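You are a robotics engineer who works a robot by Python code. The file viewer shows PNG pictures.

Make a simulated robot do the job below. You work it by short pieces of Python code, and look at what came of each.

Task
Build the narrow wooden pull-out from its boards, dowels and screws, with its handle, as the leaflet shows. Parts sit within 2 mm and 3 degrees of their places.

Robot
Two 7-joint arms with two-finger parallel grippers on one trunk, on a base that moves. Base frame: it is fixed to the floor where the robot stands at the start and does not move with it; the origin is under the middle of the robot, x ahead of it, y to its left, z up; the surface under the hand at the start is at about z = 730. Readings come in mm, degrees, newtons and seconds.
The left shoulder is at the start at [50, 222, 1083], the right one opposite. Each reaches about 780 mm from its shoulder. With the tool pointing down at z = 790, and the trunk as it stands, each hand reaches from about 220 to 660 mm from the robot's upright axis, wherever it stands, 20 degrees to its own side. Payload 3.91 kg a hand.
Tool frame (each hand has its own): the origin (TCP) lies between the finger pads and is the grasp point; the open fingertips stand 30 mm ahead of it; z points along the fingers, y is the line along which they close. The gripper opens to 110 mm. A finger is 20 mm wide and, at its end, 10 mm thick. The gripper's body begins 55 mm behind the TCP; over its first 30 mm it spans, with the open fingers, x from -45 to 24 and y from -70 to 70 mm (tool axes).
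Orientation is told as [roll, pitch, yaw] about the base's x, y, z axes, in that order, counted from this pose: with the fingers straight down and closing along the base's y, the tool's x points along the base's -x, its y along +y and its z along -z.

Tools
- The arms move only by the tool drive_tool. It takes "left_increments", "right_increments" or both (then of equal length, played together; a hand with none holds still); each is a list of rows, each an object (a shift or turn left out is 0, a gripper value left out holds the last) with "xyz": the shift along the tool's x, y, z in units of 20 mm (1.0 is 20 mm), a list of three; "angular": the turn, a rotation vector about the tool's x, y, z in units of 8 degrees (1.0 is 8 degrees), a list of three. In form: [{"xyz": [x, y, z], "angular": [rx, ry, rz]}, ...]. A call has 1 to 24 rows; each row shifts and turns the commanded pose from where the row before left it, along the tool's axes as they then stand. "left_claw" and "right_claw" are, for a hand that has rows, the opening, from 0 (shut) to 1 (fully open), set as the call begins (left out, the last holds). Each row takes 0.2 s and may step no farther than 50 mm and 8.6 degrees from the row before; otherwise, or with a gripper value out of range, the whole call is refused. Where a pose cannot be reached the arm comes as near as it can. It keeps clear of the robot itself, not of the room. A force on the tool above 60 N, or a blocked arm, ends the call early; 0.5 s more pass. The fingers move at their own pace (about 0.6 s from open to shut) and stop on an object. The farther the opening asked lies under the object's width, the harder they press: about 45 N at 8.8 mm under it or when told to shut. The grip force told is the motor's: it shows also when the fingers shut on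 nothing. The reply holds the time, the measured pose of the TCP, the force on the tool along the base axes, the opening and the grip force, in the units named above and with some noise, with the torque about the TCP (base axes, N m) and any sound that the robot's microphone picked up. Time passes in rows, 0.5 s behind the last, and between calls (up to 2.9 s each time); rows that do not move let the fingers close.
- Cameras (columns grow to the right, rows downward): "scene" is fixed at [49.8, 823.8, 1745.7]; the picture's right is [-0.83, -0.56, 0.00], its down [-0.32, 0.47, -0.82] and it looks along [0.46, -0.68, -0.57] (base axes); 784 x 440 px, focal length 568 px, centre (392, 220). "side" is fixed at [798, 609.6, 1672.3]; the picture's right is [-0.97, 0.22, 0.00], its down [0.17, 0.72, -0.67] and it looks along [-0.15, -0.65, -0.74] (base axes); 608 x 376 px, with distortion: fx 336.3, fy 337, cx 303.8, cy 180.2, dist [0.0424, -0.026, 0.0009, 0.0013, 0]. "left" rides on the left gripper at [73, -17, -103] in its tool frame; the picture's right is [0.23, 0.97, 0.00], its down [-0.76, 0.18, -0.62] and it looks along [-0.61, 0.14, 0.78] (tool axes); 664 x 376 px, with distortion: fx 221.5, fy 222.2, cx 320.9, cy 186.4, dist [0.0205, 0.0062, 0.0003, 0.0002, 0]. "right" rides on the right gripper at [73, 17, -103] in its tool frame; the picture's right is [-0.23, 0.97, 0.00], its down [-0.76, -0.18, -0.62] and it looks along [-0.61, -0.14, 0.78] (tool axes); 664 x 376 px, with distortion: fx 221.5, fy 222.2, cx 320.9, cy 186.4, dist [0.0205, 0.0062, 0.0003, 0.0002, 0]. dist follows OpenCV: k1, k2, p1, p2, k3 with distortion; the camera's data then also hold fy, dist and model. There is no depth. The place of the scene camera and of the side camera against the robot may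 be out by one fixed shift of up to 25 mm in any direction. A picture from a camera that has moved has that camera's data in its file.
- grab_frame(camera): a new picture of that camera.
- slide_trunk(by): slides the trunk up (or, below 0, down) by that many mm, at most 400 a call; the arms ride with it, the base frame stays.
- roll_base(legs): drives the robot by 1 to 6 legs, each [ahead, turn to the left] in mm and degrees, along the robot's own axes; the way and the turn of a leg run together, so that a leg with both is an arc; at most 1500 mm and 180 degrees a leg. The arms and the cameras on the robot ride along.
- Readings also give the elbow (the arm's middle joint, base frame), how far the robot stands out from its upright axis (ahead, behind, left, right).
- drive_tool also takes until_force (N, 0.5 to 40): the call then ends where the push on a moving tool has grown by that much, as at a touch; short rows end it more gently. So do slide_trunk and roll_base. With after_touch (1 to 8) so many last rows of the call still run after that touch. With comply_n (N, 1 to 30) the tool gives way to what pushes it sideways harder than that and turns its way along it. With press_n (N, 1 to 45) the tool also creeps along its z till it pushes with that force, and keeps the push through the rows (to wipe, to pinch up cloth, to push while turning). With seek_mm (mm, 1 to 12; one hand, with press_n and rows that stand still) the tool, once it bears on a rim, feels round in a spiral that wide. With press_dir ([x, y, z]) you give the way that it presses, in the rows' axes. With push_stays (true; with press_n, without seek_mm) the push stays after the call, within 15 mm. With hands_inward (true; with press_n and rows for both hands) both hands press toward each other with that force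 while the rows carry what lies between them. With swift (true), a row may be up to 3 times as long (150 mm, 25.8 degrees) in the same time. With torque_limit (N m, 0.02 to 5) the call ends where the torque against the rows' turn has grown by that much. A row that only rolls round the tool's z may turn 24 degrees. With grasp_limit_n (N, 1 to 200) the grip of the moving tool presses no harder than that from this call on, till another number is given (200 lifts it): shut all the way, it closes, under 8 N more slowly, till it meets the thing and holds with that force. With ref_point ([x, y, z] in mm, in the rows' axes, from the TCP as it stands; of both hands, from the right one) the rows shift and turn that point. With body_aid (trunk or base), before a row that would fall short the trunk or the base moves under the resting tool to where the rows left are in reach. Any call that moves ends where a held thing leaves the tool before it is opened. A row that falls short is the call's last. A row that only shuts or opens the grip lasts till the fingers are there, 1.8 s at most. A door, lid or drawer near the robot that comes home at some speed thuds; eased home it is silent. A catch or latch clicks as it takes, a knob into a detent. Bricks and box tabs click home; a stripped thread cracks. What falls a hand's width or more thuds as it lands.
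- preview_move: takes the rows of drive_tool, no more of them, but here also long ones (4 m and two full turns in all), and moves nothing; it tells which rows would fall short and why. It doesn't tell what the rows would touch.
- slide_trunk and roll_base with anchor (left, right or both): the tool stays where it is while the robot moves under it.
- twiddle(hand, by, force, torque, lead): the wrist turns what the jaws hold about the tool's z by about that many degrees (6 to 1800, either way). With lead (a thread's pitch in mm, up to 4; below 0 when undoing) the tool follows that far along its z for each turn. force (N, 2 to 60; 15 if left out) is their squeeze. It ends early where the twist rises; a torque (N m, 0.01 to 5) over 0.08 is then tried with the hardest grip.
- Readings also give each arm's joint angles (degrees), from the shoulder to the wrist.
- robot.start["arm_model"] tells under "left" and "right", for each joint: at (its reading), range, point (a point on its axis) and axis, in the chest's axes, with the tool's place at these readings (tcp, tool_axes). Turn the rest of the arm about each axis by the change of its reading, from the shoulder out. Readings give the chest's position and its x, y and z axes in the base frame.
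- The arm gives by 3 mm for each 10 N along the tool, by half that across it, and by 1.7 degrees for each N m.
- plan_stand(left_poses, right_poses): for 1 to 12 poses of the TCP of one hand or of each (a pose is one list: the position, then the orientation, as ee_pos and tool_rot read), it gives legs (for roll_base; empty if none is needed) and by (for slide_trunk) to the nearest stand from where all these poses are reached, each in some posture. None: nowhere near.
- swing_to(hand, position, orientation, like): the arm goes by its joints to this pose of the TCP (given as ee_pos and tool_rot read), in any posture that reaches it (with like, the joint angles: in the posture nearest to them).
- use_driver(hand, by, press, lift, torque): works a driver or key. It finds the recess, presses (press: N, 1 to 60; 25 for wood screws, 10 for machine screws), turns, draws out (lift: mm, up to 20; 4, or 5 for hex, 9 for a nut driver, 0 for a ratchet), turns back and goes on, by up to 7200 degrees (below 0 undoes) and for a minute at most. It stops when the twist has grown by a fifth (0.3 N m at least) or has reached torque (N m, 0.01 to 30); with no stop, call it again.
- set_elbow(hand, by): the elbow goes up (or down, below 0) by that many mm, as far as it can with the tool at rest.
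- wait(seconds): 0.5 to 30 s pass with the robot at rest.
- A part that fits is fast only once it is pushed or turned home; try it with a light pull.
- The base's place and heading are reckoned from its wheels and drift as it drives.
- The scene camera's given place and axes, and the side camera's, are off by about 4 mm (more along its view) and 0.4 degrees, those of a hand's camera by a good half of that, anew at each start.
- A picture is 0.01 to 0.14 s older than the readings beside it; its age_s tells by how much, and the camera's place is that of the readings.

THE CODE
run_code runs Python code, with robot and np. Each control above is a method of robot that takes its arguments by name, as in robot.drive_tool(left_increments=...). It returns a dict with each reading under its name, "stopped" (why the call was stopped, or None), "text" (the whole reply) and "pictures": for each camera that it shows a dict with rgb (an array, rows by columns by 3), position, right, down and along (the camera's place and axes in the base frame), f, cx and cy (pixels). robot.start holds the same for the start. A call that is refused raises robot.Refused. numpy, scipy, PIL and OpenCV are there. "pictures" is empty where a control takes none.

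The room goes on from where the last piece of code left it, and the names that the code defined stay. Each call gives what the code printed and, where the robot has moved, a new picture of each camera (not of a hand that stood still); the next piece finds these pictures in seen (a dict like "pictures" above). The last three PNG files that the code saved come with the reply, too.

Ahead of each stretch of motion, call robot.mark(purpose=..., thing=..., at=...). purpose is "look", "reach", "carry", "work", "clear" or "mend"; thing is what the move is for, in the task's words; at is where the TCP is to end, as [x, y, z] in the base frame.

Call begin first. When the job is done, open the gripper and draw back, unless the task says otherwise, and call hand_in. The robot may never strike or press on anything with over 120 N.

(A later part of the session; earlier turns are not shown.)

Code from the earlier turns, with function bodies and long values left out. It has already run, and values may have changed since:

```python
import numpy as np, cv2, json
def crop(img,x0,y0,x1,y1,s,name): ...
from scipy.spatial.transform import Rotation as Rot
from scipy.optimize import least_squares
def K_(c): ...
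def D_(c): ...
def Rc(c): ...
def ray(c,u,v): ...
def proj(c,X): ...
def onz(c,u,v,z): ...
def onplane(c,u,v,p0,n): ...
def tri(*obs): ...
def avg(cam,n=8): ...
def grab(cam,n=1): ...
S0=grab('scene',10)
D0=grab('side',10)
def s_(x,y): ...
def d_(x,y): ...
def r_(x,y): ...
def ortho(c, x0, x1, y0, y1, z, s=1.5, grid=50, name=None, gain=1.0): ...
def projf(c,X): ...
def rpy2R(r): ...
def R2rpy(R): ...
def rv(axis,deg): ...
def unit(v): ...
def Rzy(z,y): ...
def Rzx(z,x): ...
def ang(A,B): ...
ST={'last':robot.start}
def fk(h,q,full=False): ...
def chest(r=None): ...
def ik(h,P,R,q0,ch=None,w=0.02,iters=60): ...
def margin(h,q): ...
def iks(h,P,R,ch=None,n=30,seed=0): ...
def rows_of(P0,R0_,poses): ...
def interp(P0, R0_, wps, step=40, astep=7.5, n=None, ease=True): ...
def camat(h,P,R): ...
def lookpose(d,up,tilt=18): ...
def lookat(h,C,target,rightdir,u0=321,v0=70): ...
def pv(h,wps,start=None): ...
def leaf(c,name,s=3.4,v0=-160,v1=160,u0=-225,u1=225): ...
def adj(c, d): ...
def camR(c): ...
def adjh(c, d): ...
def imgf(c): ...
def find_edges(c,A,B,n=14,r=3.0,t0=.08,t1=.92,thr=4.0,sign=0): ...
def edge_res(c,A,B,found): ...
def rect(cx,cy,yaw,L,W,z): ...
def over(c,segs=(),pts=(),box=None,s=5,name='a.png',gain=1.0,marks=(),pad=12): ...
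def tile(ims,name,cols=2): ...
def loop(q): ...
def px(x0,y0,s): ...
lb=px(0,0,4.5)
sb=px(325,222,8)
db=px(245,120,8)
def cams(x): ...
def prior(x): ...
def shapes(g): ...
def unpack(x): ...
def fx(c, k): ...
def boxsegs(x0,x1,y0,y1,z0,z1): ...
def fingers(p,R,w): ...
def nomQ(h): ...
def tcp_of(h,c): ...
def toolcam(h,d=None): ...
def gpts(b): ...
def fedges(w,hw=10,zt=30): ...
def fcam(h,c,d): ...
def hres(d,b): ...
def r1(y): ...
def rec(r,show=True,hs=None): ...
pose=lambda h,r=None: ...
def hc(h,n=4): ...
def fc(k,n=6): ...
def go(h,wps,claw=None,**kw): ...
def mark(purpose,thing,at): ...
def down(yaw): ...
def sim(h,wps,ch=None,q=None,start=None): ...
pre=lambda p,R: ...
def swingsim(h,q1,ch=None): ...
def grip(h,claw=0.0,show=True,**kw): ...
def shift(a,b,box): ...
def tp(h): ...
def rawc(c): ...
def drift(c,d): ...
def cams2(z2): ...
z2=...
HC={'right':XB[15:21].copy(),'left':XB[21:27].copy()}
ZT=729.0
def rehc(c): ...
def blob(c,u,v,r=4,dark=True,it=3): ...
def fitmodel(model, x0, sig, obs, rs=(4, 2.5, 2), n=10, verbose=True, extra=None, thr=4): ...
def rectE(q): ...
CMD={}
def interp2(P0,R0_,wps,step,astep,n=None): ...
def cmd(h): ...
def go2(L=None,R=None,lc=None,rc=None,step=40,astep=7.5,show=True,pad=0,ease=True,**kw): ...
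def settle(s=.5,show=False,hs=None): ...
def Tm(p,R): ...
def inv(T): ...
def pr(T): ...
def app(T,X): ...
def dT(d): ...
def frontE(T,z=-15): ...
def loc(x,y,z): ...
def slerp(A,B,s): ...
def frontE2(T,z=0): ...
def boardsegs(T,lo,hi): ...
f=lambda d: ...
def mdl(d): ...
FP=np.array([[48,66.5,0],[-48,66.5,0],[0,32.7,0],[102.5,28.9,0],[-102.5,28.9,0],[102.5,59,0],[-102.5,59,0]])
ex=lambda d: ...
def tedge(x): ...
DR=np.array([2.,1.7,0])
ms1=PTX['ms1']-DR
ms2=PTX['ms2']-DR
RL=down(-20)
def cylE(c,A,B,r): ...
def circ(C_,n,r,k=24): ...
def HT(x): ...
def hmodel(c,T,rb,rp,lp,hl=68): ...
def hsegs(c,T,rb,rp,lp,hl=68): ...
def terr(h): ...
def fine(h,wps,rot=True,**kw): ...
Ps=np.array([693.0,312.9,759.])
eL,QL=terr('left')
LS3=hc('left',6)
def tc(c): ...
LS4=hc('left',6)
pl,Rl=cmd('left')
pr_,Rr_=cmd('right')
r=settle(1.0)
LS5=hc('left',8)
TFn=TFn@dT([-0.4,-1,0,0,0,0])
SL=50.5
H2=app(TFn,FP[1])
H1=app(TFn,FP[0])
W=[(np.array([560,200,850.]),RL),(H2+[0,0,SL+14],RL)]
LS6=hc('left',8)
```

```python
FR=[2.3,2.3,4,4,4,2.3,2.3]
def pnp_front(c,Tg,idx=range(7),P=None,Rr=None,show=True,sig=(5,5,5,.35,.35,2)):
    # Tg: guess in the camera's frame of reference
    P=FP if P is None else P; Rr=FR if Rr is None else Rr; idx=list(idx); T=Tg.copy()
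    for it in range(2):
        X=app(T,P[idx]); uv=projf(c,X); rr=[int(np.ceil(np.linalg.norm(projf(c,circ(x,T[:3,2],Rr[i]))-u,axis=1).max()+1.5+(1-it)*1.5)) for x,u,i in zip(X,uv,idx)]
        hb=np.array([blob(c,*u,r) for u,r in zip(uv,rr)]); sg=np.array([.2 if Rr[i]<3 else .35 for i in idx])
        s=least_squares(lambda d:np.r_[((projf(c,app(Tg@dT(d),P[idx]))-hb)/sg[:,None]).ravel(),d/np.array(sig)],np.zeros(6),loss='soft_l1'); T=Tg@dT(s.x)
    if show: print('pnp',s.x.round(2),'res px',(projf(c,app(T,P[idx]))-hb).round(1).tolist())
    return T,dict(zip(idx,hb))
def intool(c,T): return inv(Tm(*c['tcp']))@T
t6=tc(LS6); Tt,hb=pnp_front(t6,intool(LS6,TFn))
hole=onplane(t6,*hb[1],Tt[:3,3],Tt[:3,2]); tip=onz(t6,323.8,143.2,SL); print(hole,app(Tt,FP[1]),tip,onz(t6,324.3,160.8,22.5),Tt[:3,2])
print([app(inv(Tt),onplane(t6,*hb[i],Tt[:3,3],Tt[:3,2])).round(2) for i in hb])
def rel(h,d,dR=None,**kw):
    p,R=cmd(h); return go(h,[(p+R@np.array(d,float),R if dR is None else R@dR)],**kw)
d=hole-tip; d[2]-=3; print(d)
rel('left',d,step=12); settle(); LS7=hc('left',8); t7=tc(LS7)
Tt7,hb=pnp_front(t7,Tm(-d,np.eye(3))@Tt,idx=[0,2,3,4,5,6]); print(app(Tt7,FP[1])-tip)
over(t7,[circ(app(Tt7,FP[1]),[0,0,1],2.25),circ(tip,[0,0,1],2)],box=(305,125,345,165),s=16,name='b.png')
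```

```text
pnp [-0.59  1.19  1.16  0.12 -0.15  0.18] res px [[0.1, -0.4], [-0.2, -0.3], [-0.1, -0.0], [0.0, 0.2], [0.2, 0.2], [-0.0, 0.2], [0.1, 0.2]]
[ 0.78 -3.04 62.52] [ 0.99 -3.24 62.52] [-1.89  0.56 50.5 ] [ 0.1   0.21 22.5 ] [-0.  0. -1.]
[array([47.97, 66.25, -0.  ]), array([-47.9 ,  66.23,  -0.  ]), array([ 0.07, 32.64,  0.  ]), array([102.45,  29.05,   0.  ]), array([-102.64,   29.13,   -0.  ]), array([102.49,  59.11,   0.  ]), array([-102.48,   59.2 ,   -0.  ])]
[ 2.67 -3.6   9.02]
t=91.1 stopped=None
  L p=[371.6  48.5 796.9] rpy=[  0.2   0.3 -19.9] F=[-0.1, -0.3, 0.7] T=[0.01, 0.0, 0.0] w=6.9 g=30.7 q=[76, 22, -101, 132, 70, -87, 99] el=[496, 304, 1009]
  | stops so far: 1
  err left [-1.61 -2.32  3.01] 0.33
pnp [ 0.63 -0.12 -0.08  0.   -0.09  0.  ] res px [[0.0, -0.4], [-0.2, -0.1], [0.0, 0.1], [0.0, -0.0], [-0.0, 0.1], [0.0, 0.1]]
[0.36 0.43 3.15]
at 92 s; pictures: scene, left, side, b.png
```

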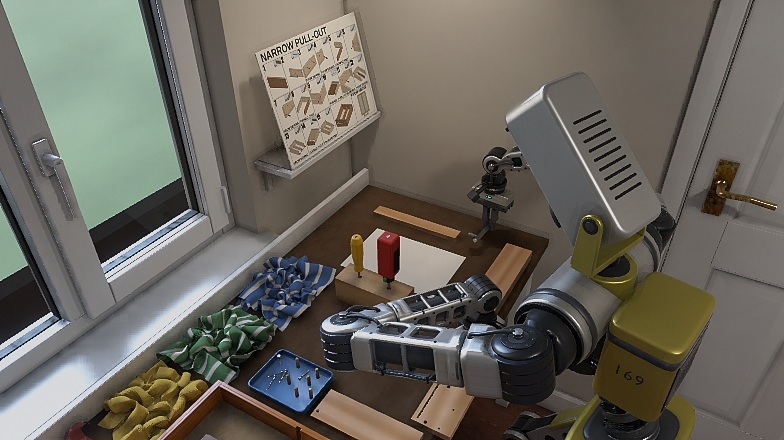

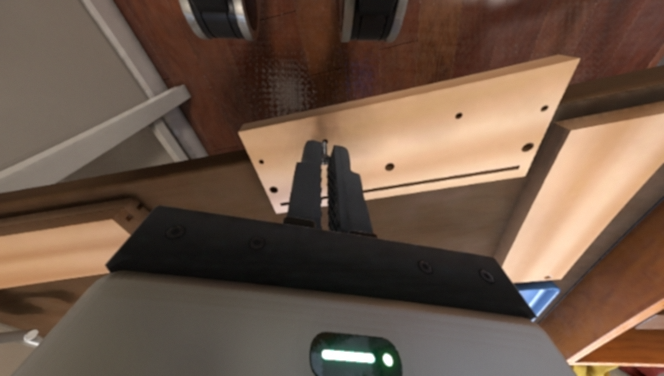

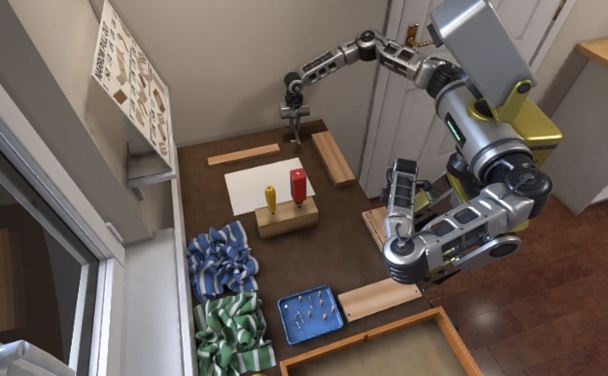

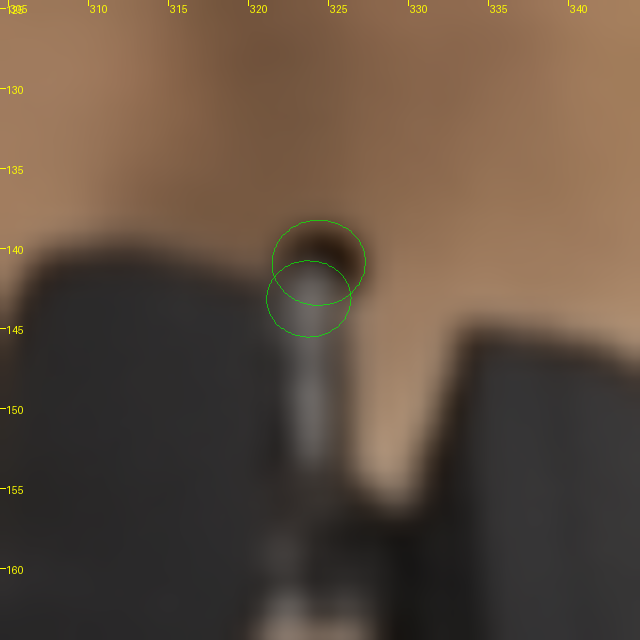

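```python
def look_front(Tg,idx=(0,2,3,4,5,6),box=(305,125,345,165),h='left',sig=(5,5,5,4,.5,2)):
    c=hc(h,6); t=tc(c); T,hb=pnp_front(t,Tg,idx=idx,sig=sig); return t,T
tipx=onz(t7,323.8,143.0,48.0); d=app(Tt7,FP[1])-tipx; d[2]=4.0; print(d)
rel('left',d,step=4,show=False); t8,Tt8=look_front(Tm(-d,np.eye(3))@Tt7); print(app(Tt8,FP[1]),tipx,Tt8[:3,2])
i1=over(t8,[circ(app(Tt8,FP[1]),[0,0,1],2.25)],box=(308,130,342,165),s=16,name=None)
d=np.r_[np.clip((app(Tt8,FP[1])-tipx)[:2],-.6,.6),3.0]
rel('left',d,step=3,show=False); t9,Tt9=look_front(Tm(-d,np.eye(3))@Tt8); print(app(Tt9,FP[1]),Tt9[:3,2],ST['last']['left_ft_force'])
i2=over(t9,[circ(app(Tt9,FP[1]),[0,0,1],2.25)],box=(308,130,342,165),s=16,name=None); tile([i1,i2],'a.png')
```

```text
[-1.08  0.78  4.  ]
pnp [-0.39 -0.07  0.04 -0.03  0.01  0.02] res px [[0.0, -0.5], [-0.2, -0.1], [-0.0, 0.1], [0.1, -0.0], [0.0, 0.1], [0.0, 0.1]]
[-0.71 -0.14 49.65] [-0.46  0.2  48.  ] [-0.  0. -1.]
pnp [-0.33 -0.   -0.22 -0.04 -0.02 -0.02] res px [[0.0, -0.5], [-0.2, -0.1], [-0.0, 0.1], [0.1, -0.0], [0.0, 0.1], [0.0, 0.1]]
[-0.58 -0.09 46.94] [-0.  0. -1.] [-0.2, -0.1, 0.2]
at 93 s; pictures: scene, left, side, a.png
```

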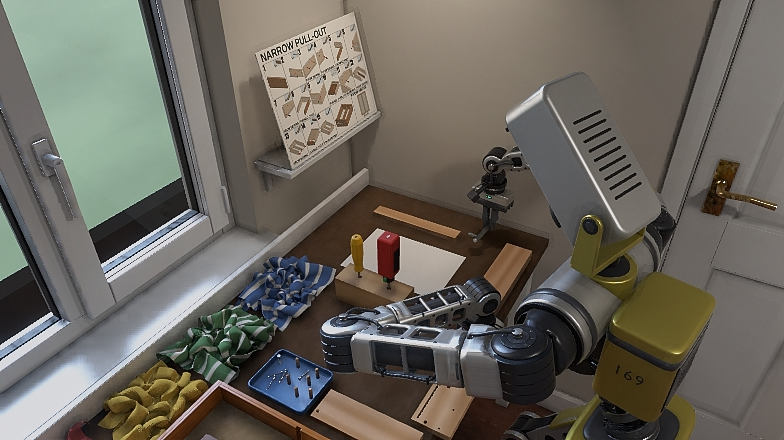

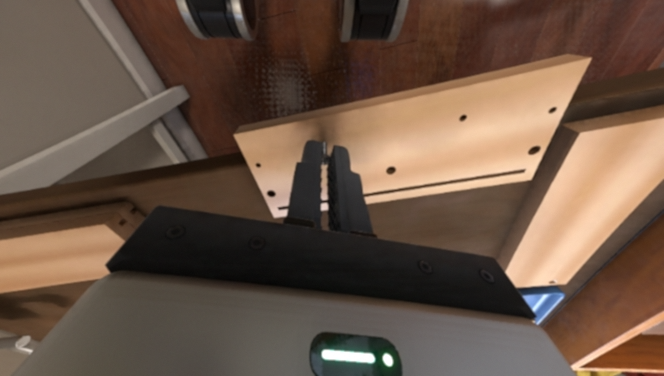

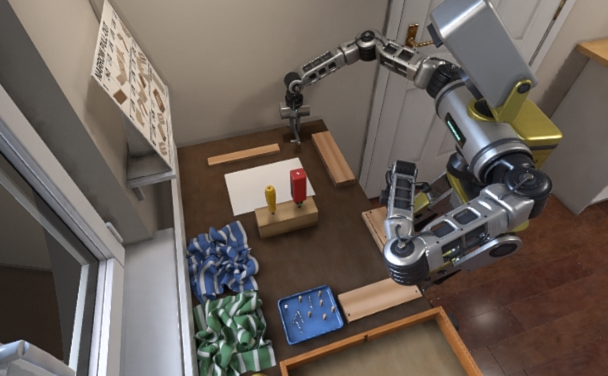

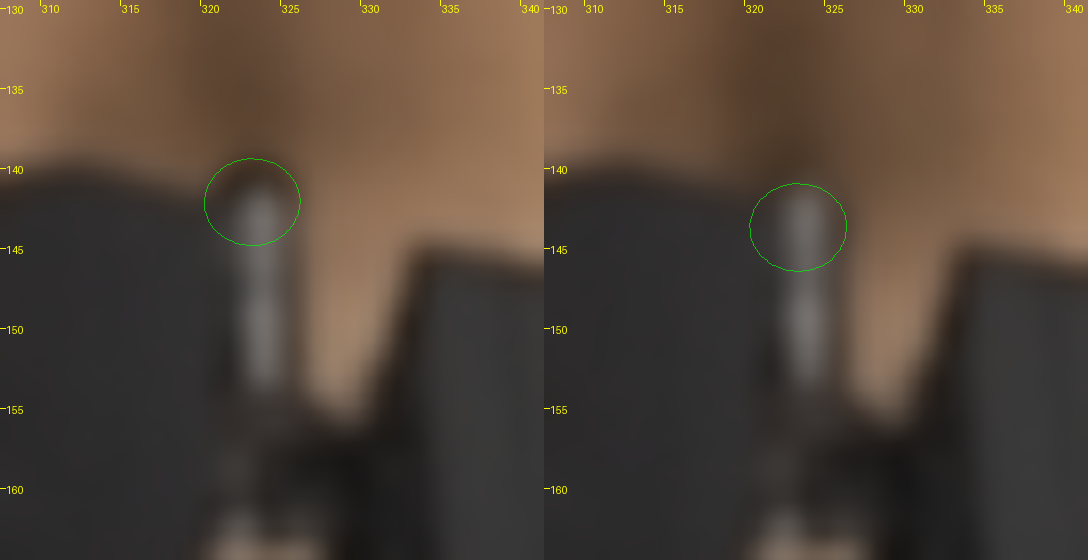

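```python
d=np.array([0,-.3,2.5]); rel('left',d,step=3,show=False); t9,Tt10=look_front(Tm(-d,np.eye(3))@Tt9); print(app(Tt10,FP[1]),Tt10[:3,2],ST['last']['left_ft_force'])
over(t9,[circ(app(Tt10,FP[1]),[0,0,1],2.25)],box=(308,130,342,165),s=16,name='a.png')
```

```text
pnp [0.26 0.46 0.36 0.12 0.02 0.02] res px [[0.0, -0.5], [-0.2, -0.1], [-0.0, 0.1], [0.0, -0.1], [0.0, 0.1], [0.0, 0.1]]
[-0.07  0.24 43.92] [-0.  0. -1.] [0.0, 0.5, 0.1]
at 94 s; pictures: scene, side, a.png
```

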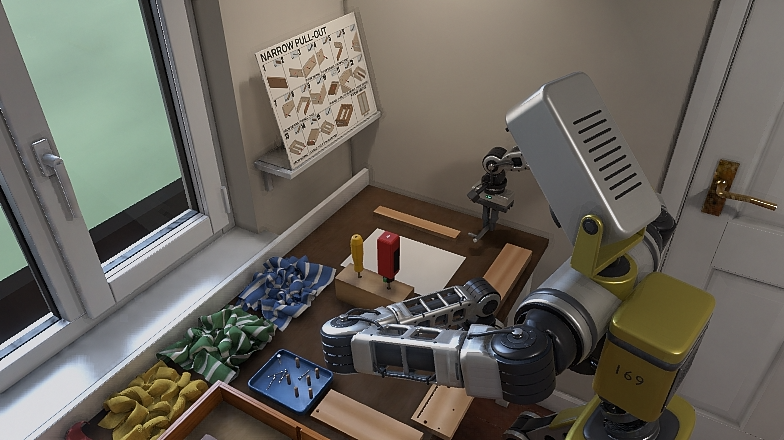

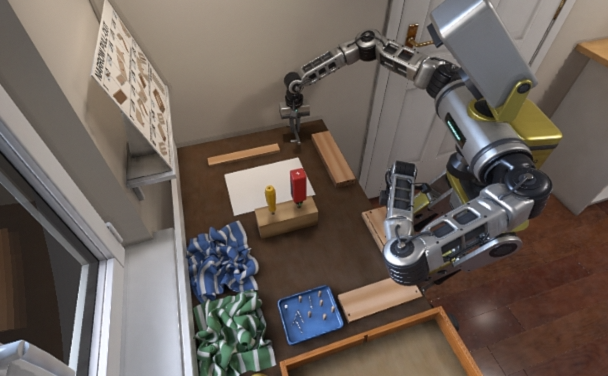

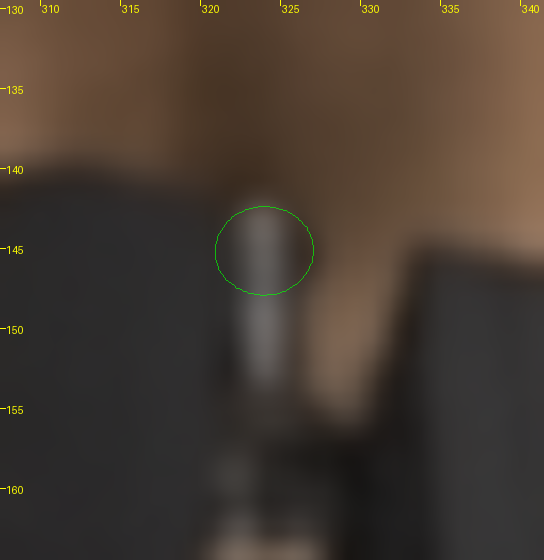

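```python
d=np.array([0,0,10.5]); rel('left',d,step=4,show=True); t9,Tt11=look_front(Tm(-d,np.eye(3))@Tt10); print(app(Tt11,FP[1]),Tt11[:3,2])
if abs(Tt11[2,2])>0.9995:
    mark('clear','handle screw',cmd('left')[0]+[0,0,40])
    grip('left',0.19,False); rel('left',[0,0,-35],step=25); LS8=hc('left',6)
    over(LS8,box=(220,70,520,220),s=4,name='a.png')
```

```text
t=94.9 stopped=None
  L p=[372.7  47.3 778.3] rpy=[  0.2   0.3 -20.1] F=[0.4, 0.2, 0.5] T=[0.02, 0.01, -0.01] w=6.9 g=31.2 q=[75, 22, -104, 130, 67, -85, 99] el=[494, 306, 1000]
  | stops so far: 1
  err left [-1.41 -1.54  1.57] 0.38
pnp [ 0.2  -0.05 -0.07 -0.    0.04  0.02] res px [[0.0, -0.5], [-0.3, -0.1], [0.0, 0.1], [0.0, -0.0], [0.0, 0.1], [0.0, 0.1]]
[-0.06  0.43 33.46] [-0.  0. -1.]
t=96.6 stopped=None
  L p=[373.6  48.4 813.1] rpy=[  0.1   0.3 -20.1] F=[-0.4, 0.0, -0.4] T=[0.02, -0.02, -0.02] w=20.8 g=0.0 q=[78, 22, -99, 133, 73, -88, 100] el=[500, 309, 1019]
  | stops so far: 1
  err left [-2.3  -2.63  1.77] 0.35
at 97 s; pictures: scene, left, side, a.png
```

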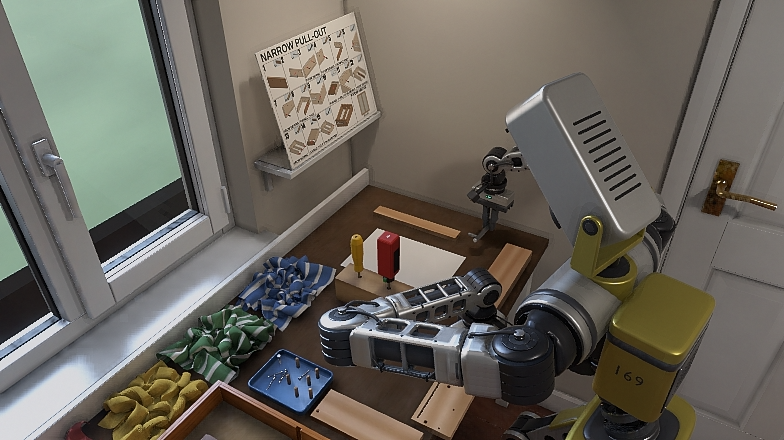

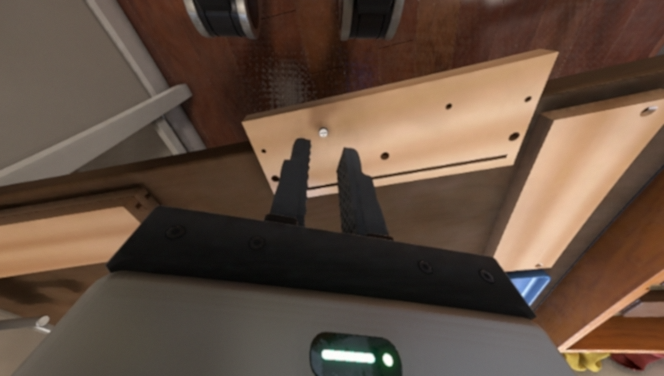

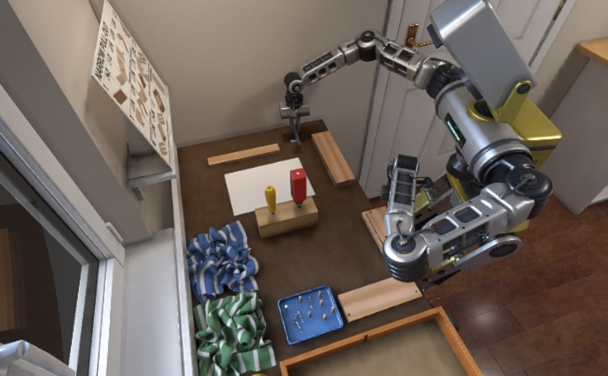

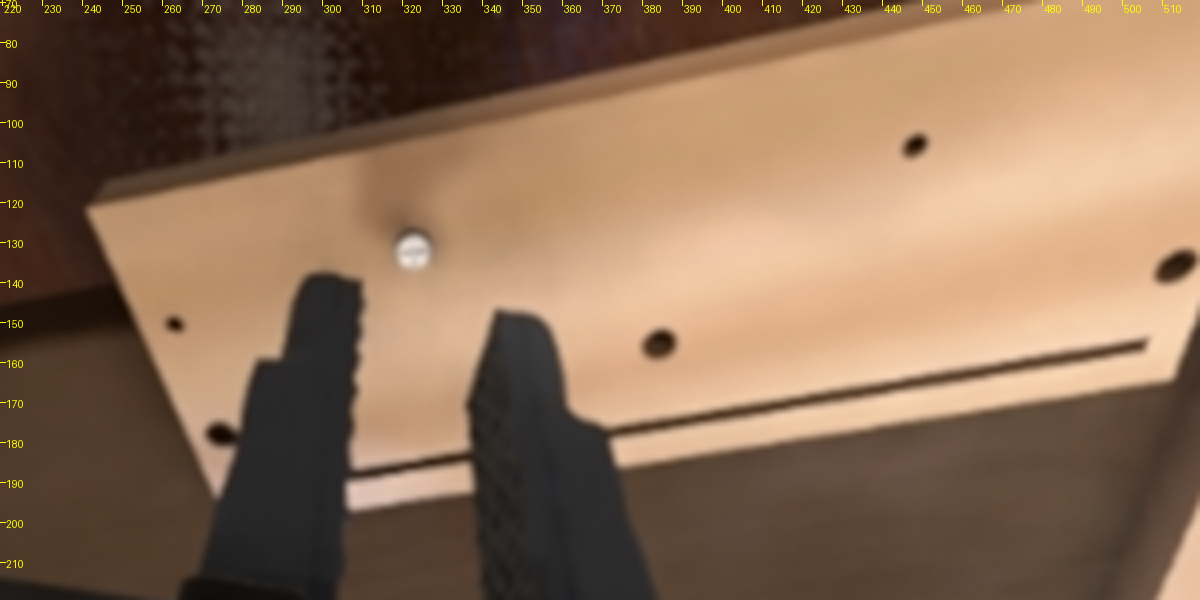

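```python
P2c=np.array([691.0,312.5,782.6])+(ms2-ms1)*[1,1,0]; RLc=cmd('left')[1]
W=[(np.array([560,170,860.]),RLc),(P2c+[0,0,21],RLc)]
print(pv('left',W)); mark('reach','handle screw',P2c)
go('left',W,claw=0.19); settle(); c=hc('left',6); t=tc(c)
uv=blob(t,*projf(t,[0,0,43.5])[0],7,dark=False); uv=blob(t,*uv,6,dark=False); X=onz(t,*uv,43.5); print(uv,X)
over(t,[circ(X,[0,0,1],4),circ(X+[0,0,24.5],[0,0,1],2)],box=(280,95,370,185),s=7,name='a.png')
```

```text
every row is in reach
t=99.7 stopped=None
  L p=[754.9 246.5 800.7] rpy=[ -0.    0.2 -20.2] F=[0.4, 0.5, 0.2] T=[0.0, 0.01, 0.01] w=20.8 g=0.0 q=[81, 31, -92, 48, 89, -80, 5] el=[489, 352, 1041]
  | stops so far: 1
  err left [-2.62 -0.12  2.91] 0.3
[324.58 146.25] [-0.59  0.78 43.5 ]
at 100 s; pictures: scene, left, side, a.png
```

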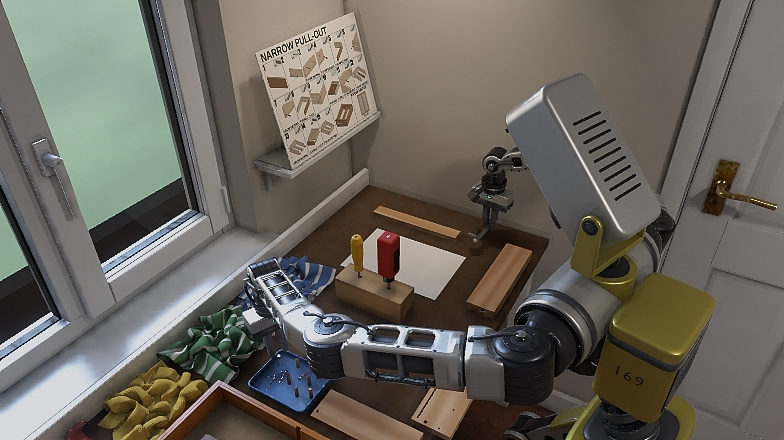

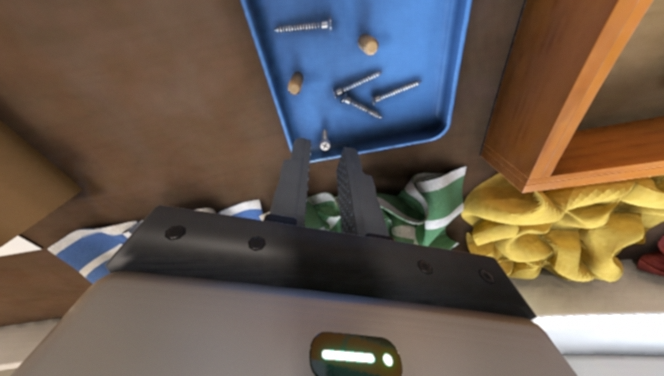

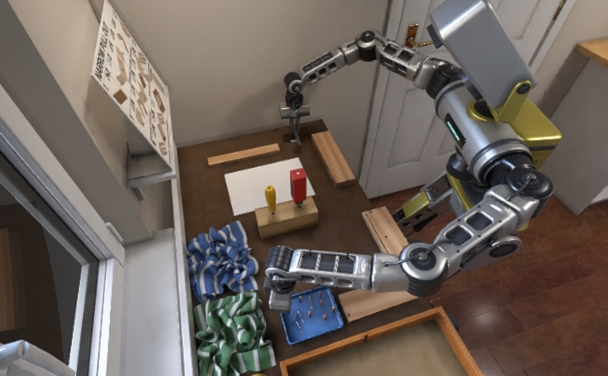

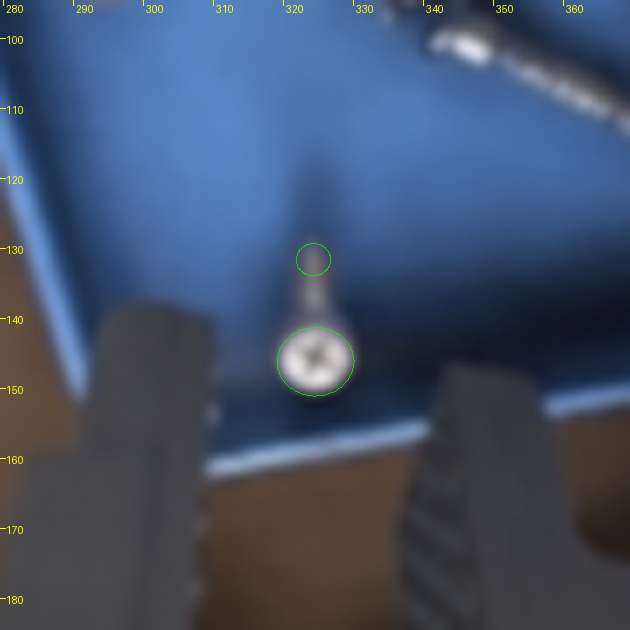

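```python
LS9=c
rel('left',[-0.3,0.55,20],step=10); c=hc('left',4); t=tc(c); uv=blob(t,324.3,160,7,dark=False); print(uv,onz(t,*uv,22.5))
grip('left',0.0)
Hc=app(TFn,FP[0])+[-1.5,-2,0]
mark('carry','handle screw',Hc+[0,0,33])
pl,Rl=cmd('left')
go('left',[(pl+[0,0,40],Rl),(np.array([560,200,850.]),Rl),(Hc+[0,0,61],Rl)]); settle(); LS10=hc('left',8); t=tc(LS10)
Tt,hb=pnp_front(t,intool(LS10,TFn),idx=[0,2,3,4,5,6]); print(app(Tt,FP[0]))
over(t,[circ(app(Tt,FP[0]),[0,0,1],2.25),circ([0,.24,46.5],[0,0,1],2),circ([0,.24,22.5],[0,0,1],4)],box=(305,120,345,170),s=14,name='a.png')
```

```text
t=101.3 stopped=None
  L p=[754.  247.4 780.9] rpy=[  0.3   0.3 -20.1] F=[0.9, 0.4, 0.2] T=[0.03, 0.0, 0.03] w=20.8 g=0.1 q=[79, 30, -92, 46, 88, -78, 4] el=[490, 344, 1031]
  | stops so far: 1
  err left [-1.32 -0.68  2.71] 0.41
[323.04 160.76] [-0.05 -0.6  22.5 ]
t=102.6 stopped=None
  L p=[754.2 249.5 781.9] rpy=[  0.    0.3 -20. ] F=[0.8, 0.7, 0.3] T=[-0.03, 0.01, 0.02] w=6.8 g=31.1 q=[79, 30, -92, 46, 88, -78, 4] el=[490, 344, 1031]
  | stops so far: 1
t=105.7 stopped=None
  L p=[385.1 149.3 806.4] rpy=[  0.1   0.3 -20. ] F=[-0.4, -0.2, -0.6] T=[0.01, -0.02, 0.01] w=6.8 g=32.8 q=[77, 48, -101, 144, 68, -85, 86] el=[446, 430, 1025]
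  | left hand out of reach, approached as far as the arm can: row 13 (row 13: joint 4 at its end (1 is at the shoulder); short by 10.0 mm and 0.0 degrees) | stops so far: 1
  err left [-20.52  -7.02  -1.4 ] 0.29
pnp [ 0.23  0.33  1.1   0.02 -0.21  0.22] res px [[0.0, -0.5], [0.1, -0.2], [-0.0, 0.2], [0.0, 0.0], [-0.0, 0.1], [-0.0, 0.1]]
[ 16.22 -11.45  61.29]
at 106 s; pictures: scene, left, side, a.png
```

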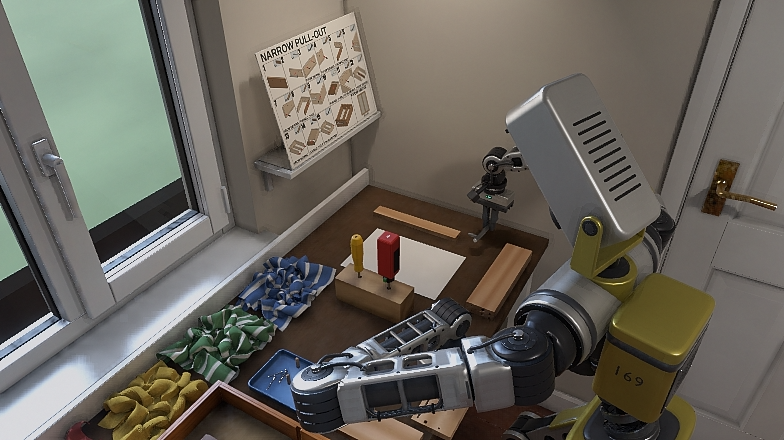

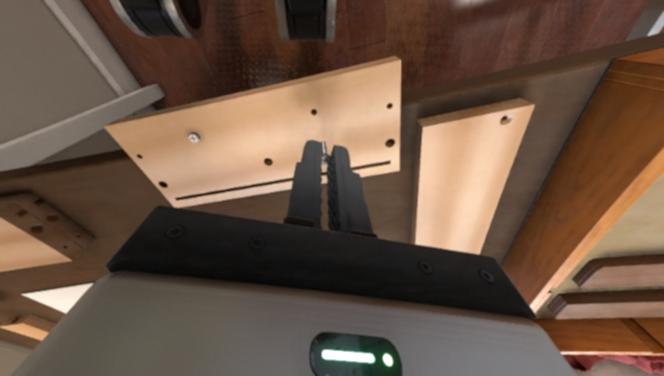

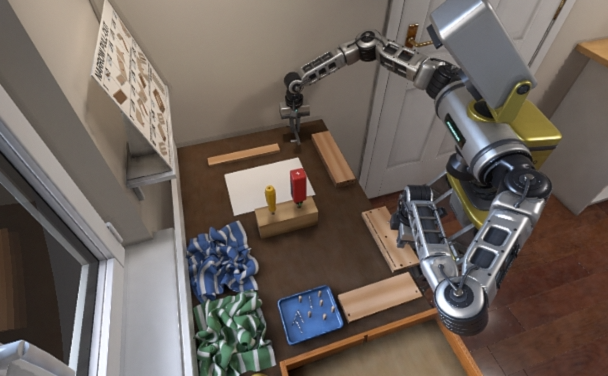

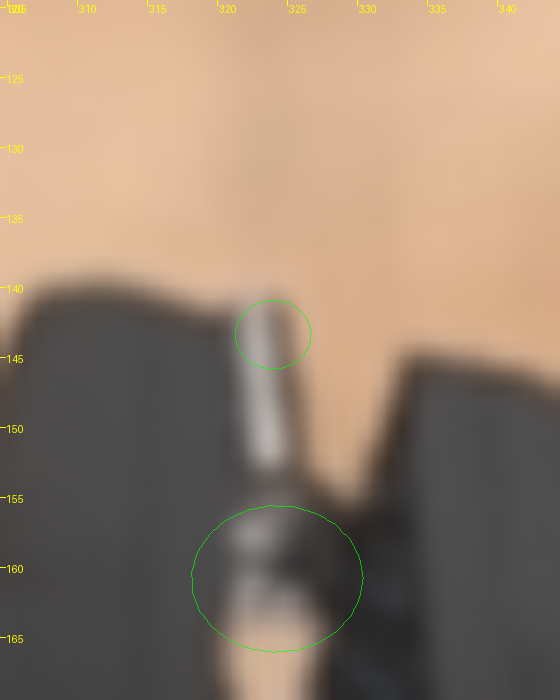

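```python
r=rec(robot.slide_trunk(by=80,anchor='left')); CMD.clear(); print(r['chest position'])
settle(); c=hc('left',8); t=tc(c); Tt,hb=pnp_front(t,intool(c,TFn),idx=[0,2,3,4,5,6]); hole=app(Tt,FP[0]); print(hole)
tip=onz(t,322.7,142.3,47.2); print(tip)
d=hole-tip; d[2]-=3; rel('left',d,step=14); settle()
t,Tt=look_front(Tm(-d,np.eye(3))@Tt,idx=(2,3,4,5,6),sig=(5,5,5,.35,.35,2)); print(app(Tt,FP[0])-tip)
over(t,[circ(app(Tt,FP[0]),[0,0,1],2.25),circ(tip,[0,0,1],2)],box=(305,125,345,165),s=16,name='a.png')
```

```text
t=108.1 stopped=None
  L p=[385.3 148.7 806.4] rpy=[  0.1   0.3 -20. ] F=[-0.3, 1.1, 0.1] T=[0.01, -0.02, 0.02] w=6.8 g=32.1 q=[67, 46, -110, 135, 52, -78, 84] el=[440, 423, 1071]
  R p=[ 579.8 -435.7  885.4] rpy=[  0.  -0. -91.] F=[-0.6, 0.0, -1.7] T=[0.0, 0.02, -0.05] w=10.9 g=45.2 q=[98, 54, -122, 71, -76, 68, -84] el=[308, -443, 1176]
  | stops so far: 1
[133.9, 37.8, 1161.4]
pnp [ 0.29  0.3   1.04  0.04 -0.18  0.22] res px [[-0.0, -0.5], [0.2, -0.1], [-0.1, 0.2], [0.0, 0.0], [-0.0, 0.1], [-0.0, 0.1]]
[ 16.7  -11.13  61.49]
[ 0.32 -0.82 47.2 ]
t=109.5 stopped=None
  L p=[364.3 144.8 794.9] rpy=[  0.1   0.3 -20. ] F=[0.0, 0.0, 0.0] T=[-0.01, 0.01, -0.01] w=6.8 g=32.8 q=[64, 44, -112, 136, 48, -78, 88] el=[440, 416, 1055]
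  | stops so far: 1
  err left [2.1  0.04 0.54] 0.07
pnp [-0.01 -0.45  0.14 -0.3   0.03 -0.02] res px [[0.1, -0.2], [0.0, 0.1], [0.8, -0.6], [-0.0, 0.0], [-0.1, 0.1]]
[-0.42  0.21  3.23]
at 110 s; pictures: scene, right, left, side, a.png
```

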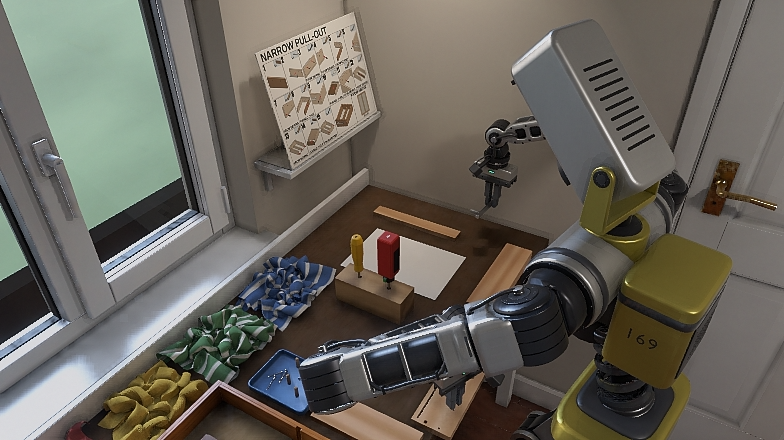

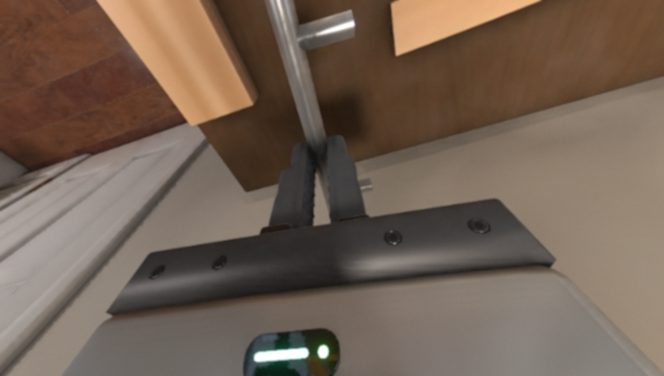

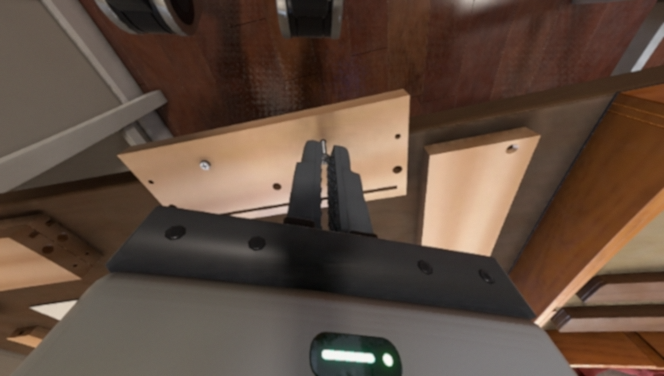

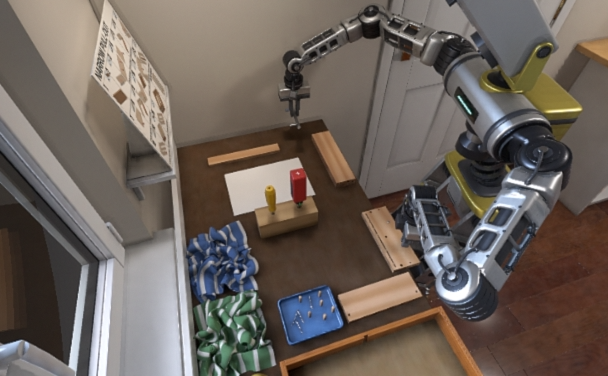

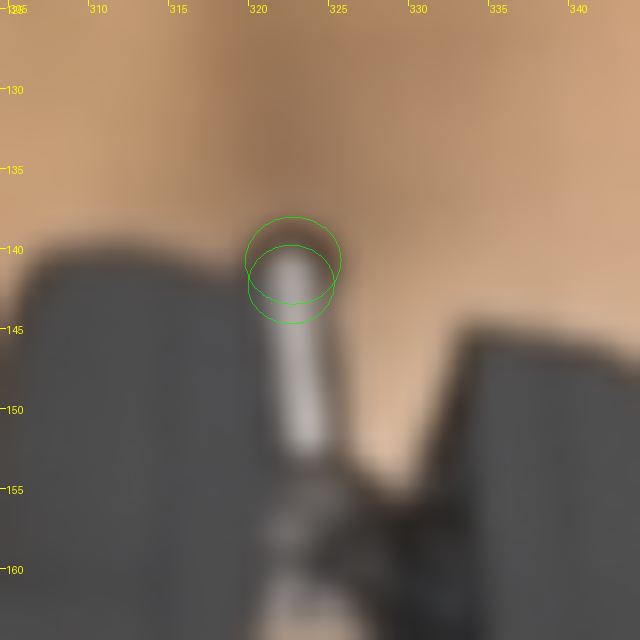

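```python
d=np.array([-.35,.1,5.8]); rel('left',d,step=3,show=False); t,Tt2=look_front(Tm(-d,np.eye(3))@Tt,idx=(2,3,5,6)); print(app(Tt2,FP[0]),Tt2[:3,2])
if abs(Tt2[2,2])>0.9997:
    d=np.array([0,-.25,6.5]); rel('left',d,step=3.5,show=False); t,Tt3=look_front(Tm(-d,np.eye(3))@Tt2,idx=(2,3,5,6)); print(app(Tt3,FP[0]),Tt3[:3,2])
    if abs(Tt3[2,2])>0.9995:
        mark('clear','handle screw',cmd('left')[0]+[0,0,40])
        grip('left',0.19,False); rel('left',[-6,0,-40],step=25); LS11=hc('left',6)
        over(LS11,box=(120,70,440,220),s=4,name='a.png')
```

```text
pnp [-0.08  0.26  0.09 -0.12 -0.06  0.05] res px [[0.0, -0.2], [-0.0, 0.2], [-0.0, -0.0], [-0.0, 0.0]]
[ 0.47 -0.96 44.63] [ 0.01  0.   -1.  ]
pnp [-0.36  0.3   0.37  0.04 -0.05  0.02] res px [[0.0, -0.2], [-0.0, 0.2], [-0.0, -0.0], [-0.0, 0.0]]
[ 0.6  -1.2  37.67] [ 0.01  0.   -1.  ]
t=113.2 stopped=None
  L p=[372.8 141.5 822.4] rpy=[  0.1   0.2 -20.1] F=[0.5, 0.9, -1.1] T=[0.02, -0.03, -0.02] w=20.7 g=0.0 q=[67, 45, -108, 138, 53, -81, 87] el=[445, 418, 1067]
  | stops so far: 1
  err left [-0.41  0.88  0.77] 0.09
at 113 s; pictures: scene, left, side, a.png
```

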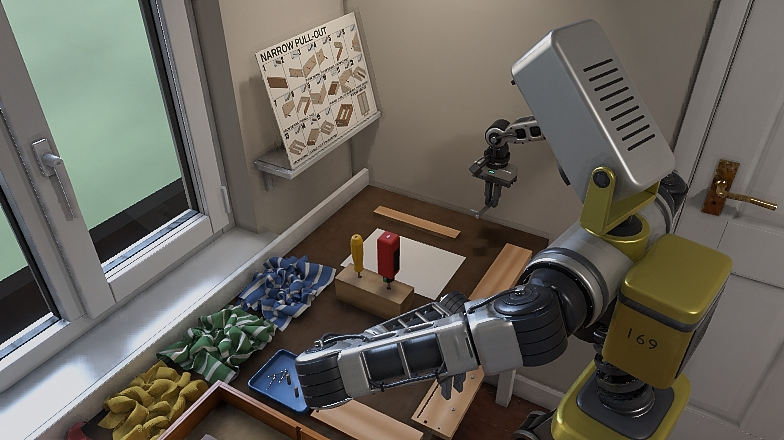

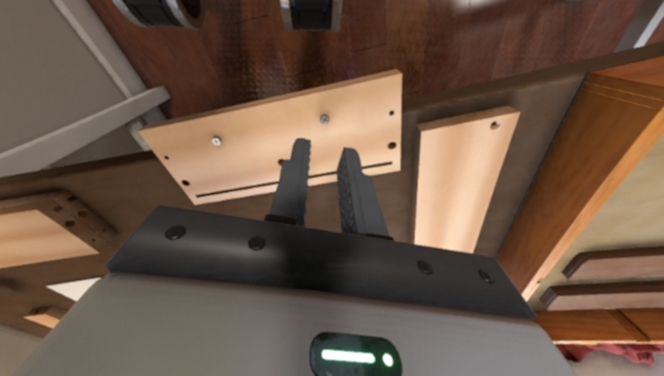

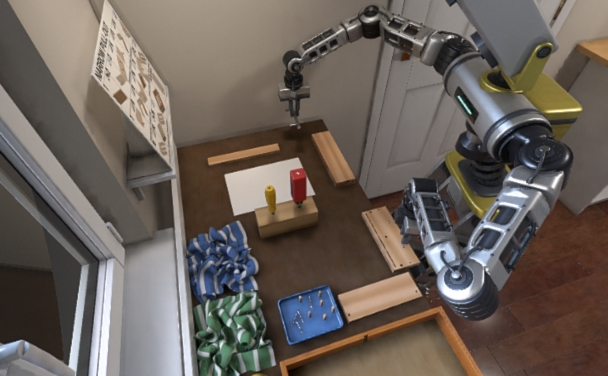

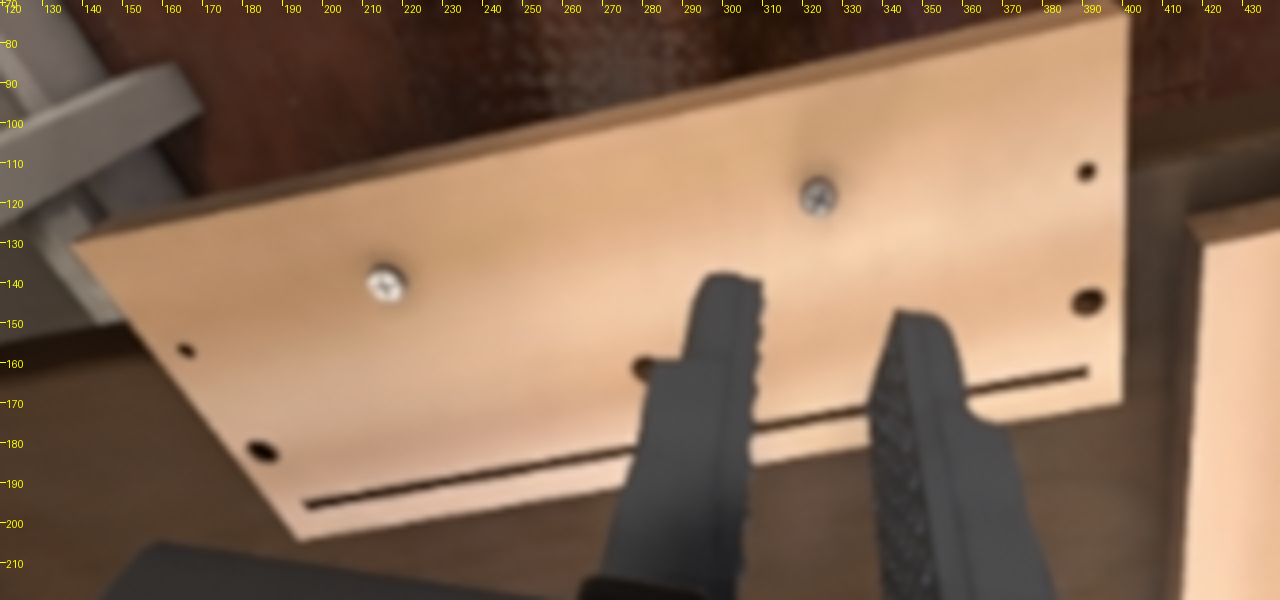

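```python
C=cams2(z2); Sx=fx(S0,'scene'); Dx=fx(D0,'side')
print('top',tri((Sx,*sb(505,116)),(Dx,*db(424,427))),'hole',tri((Sx,*sb(512,527)),(Dx,*db(432,692)),(C['LB1'],*lb(564,565)),(C['LK1'],152.5,179.5)))
def drv(x): return Tm([x[0],x[1],799],Rot.from_euler('xyz',[x[3],x[4],x[2]],degrees=True).as_matrix())
def drvsegs(T,a=22,b=22,z0=30,z1=163): return [app(T,s) for s in boxsegs(-a,a,-b,b,z0,z1)]+[app(T,[[0,0,0],[0,0,30]])]
T=drv([649,-36,4,0,0])
tile([over(c,drvsegs(T),s=s,name=None,pad=8) for c,s in((Sx,7),(Dx,9),(C['LB1'],3.8),(C['LK0'],3.8))],'a.png')
```

```text
top (array([653.41, -36.13, 956.31]), [0.0, 0.0]) hole (array([652.47, -36.78, 800.48]), [0.8, 0.6, 0.3, 0.5])
at 113 s; pictures: a.png
```

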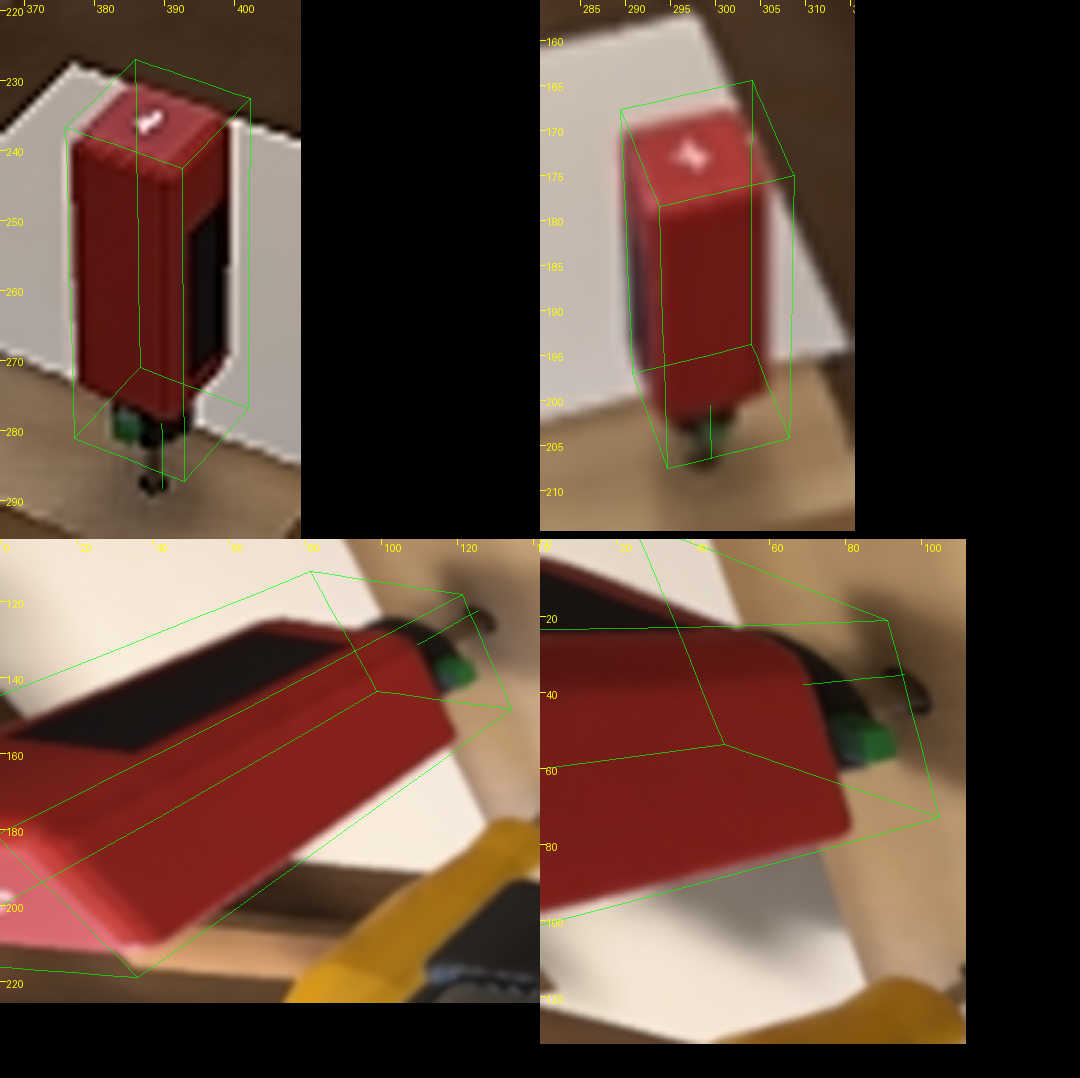

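```python
Pd=np.array([653,-36.4,0])-DR+[1.5,-1.5,0]; Rd=down(-86)
W=[(np.array([480,90,930.]),down(-45)),(np.array([610,-10,1025.]),down(-78)),(Pd+[0,-6,1012],Rd)]
print(pv('left',W+[(Pd+[0,0,904],Rd)])); sim('left',W+[(Pd+[0,0,904],Rd)])
mark('reach','electric driver',Pd+[0,0,904])
go('left',W,claw=0.62,grasp_limit_n=200); settle(); LDa=hc('left',6)
Td=Tm(Pd+[0,0,799],rv([0,0,1],4))
over(LDa,drvsegs(Td,20,19,46,157),box=(220,40,440,230),s=5,name='a.png')
```

```text
every row is in reach
  sim left q [ 84.   3. -94.  59.  87. -83. -23.] err 0.0 minmargin 7 elbow [ 507.  207. 1129.] y 203.0 410.0 zmin 1081.0
t=116.3 stopped=None
  L p=[ 651.8  -47.7 1010.1] rpy=[ -0.3   0.  -86.2] F=[0.2, 0.4, -0.4] T=[-0.01, 0.01, -0.02] w=67.9 g=0.0 q=[93, 2, -88, 57, 91, -94, -23] el=[507, 200, 1179]
  | stops so far: 1
  err left [0.72 2.1  1.9 ] 0.3
at 117 s; pictures: scene, left, side, a.png
```

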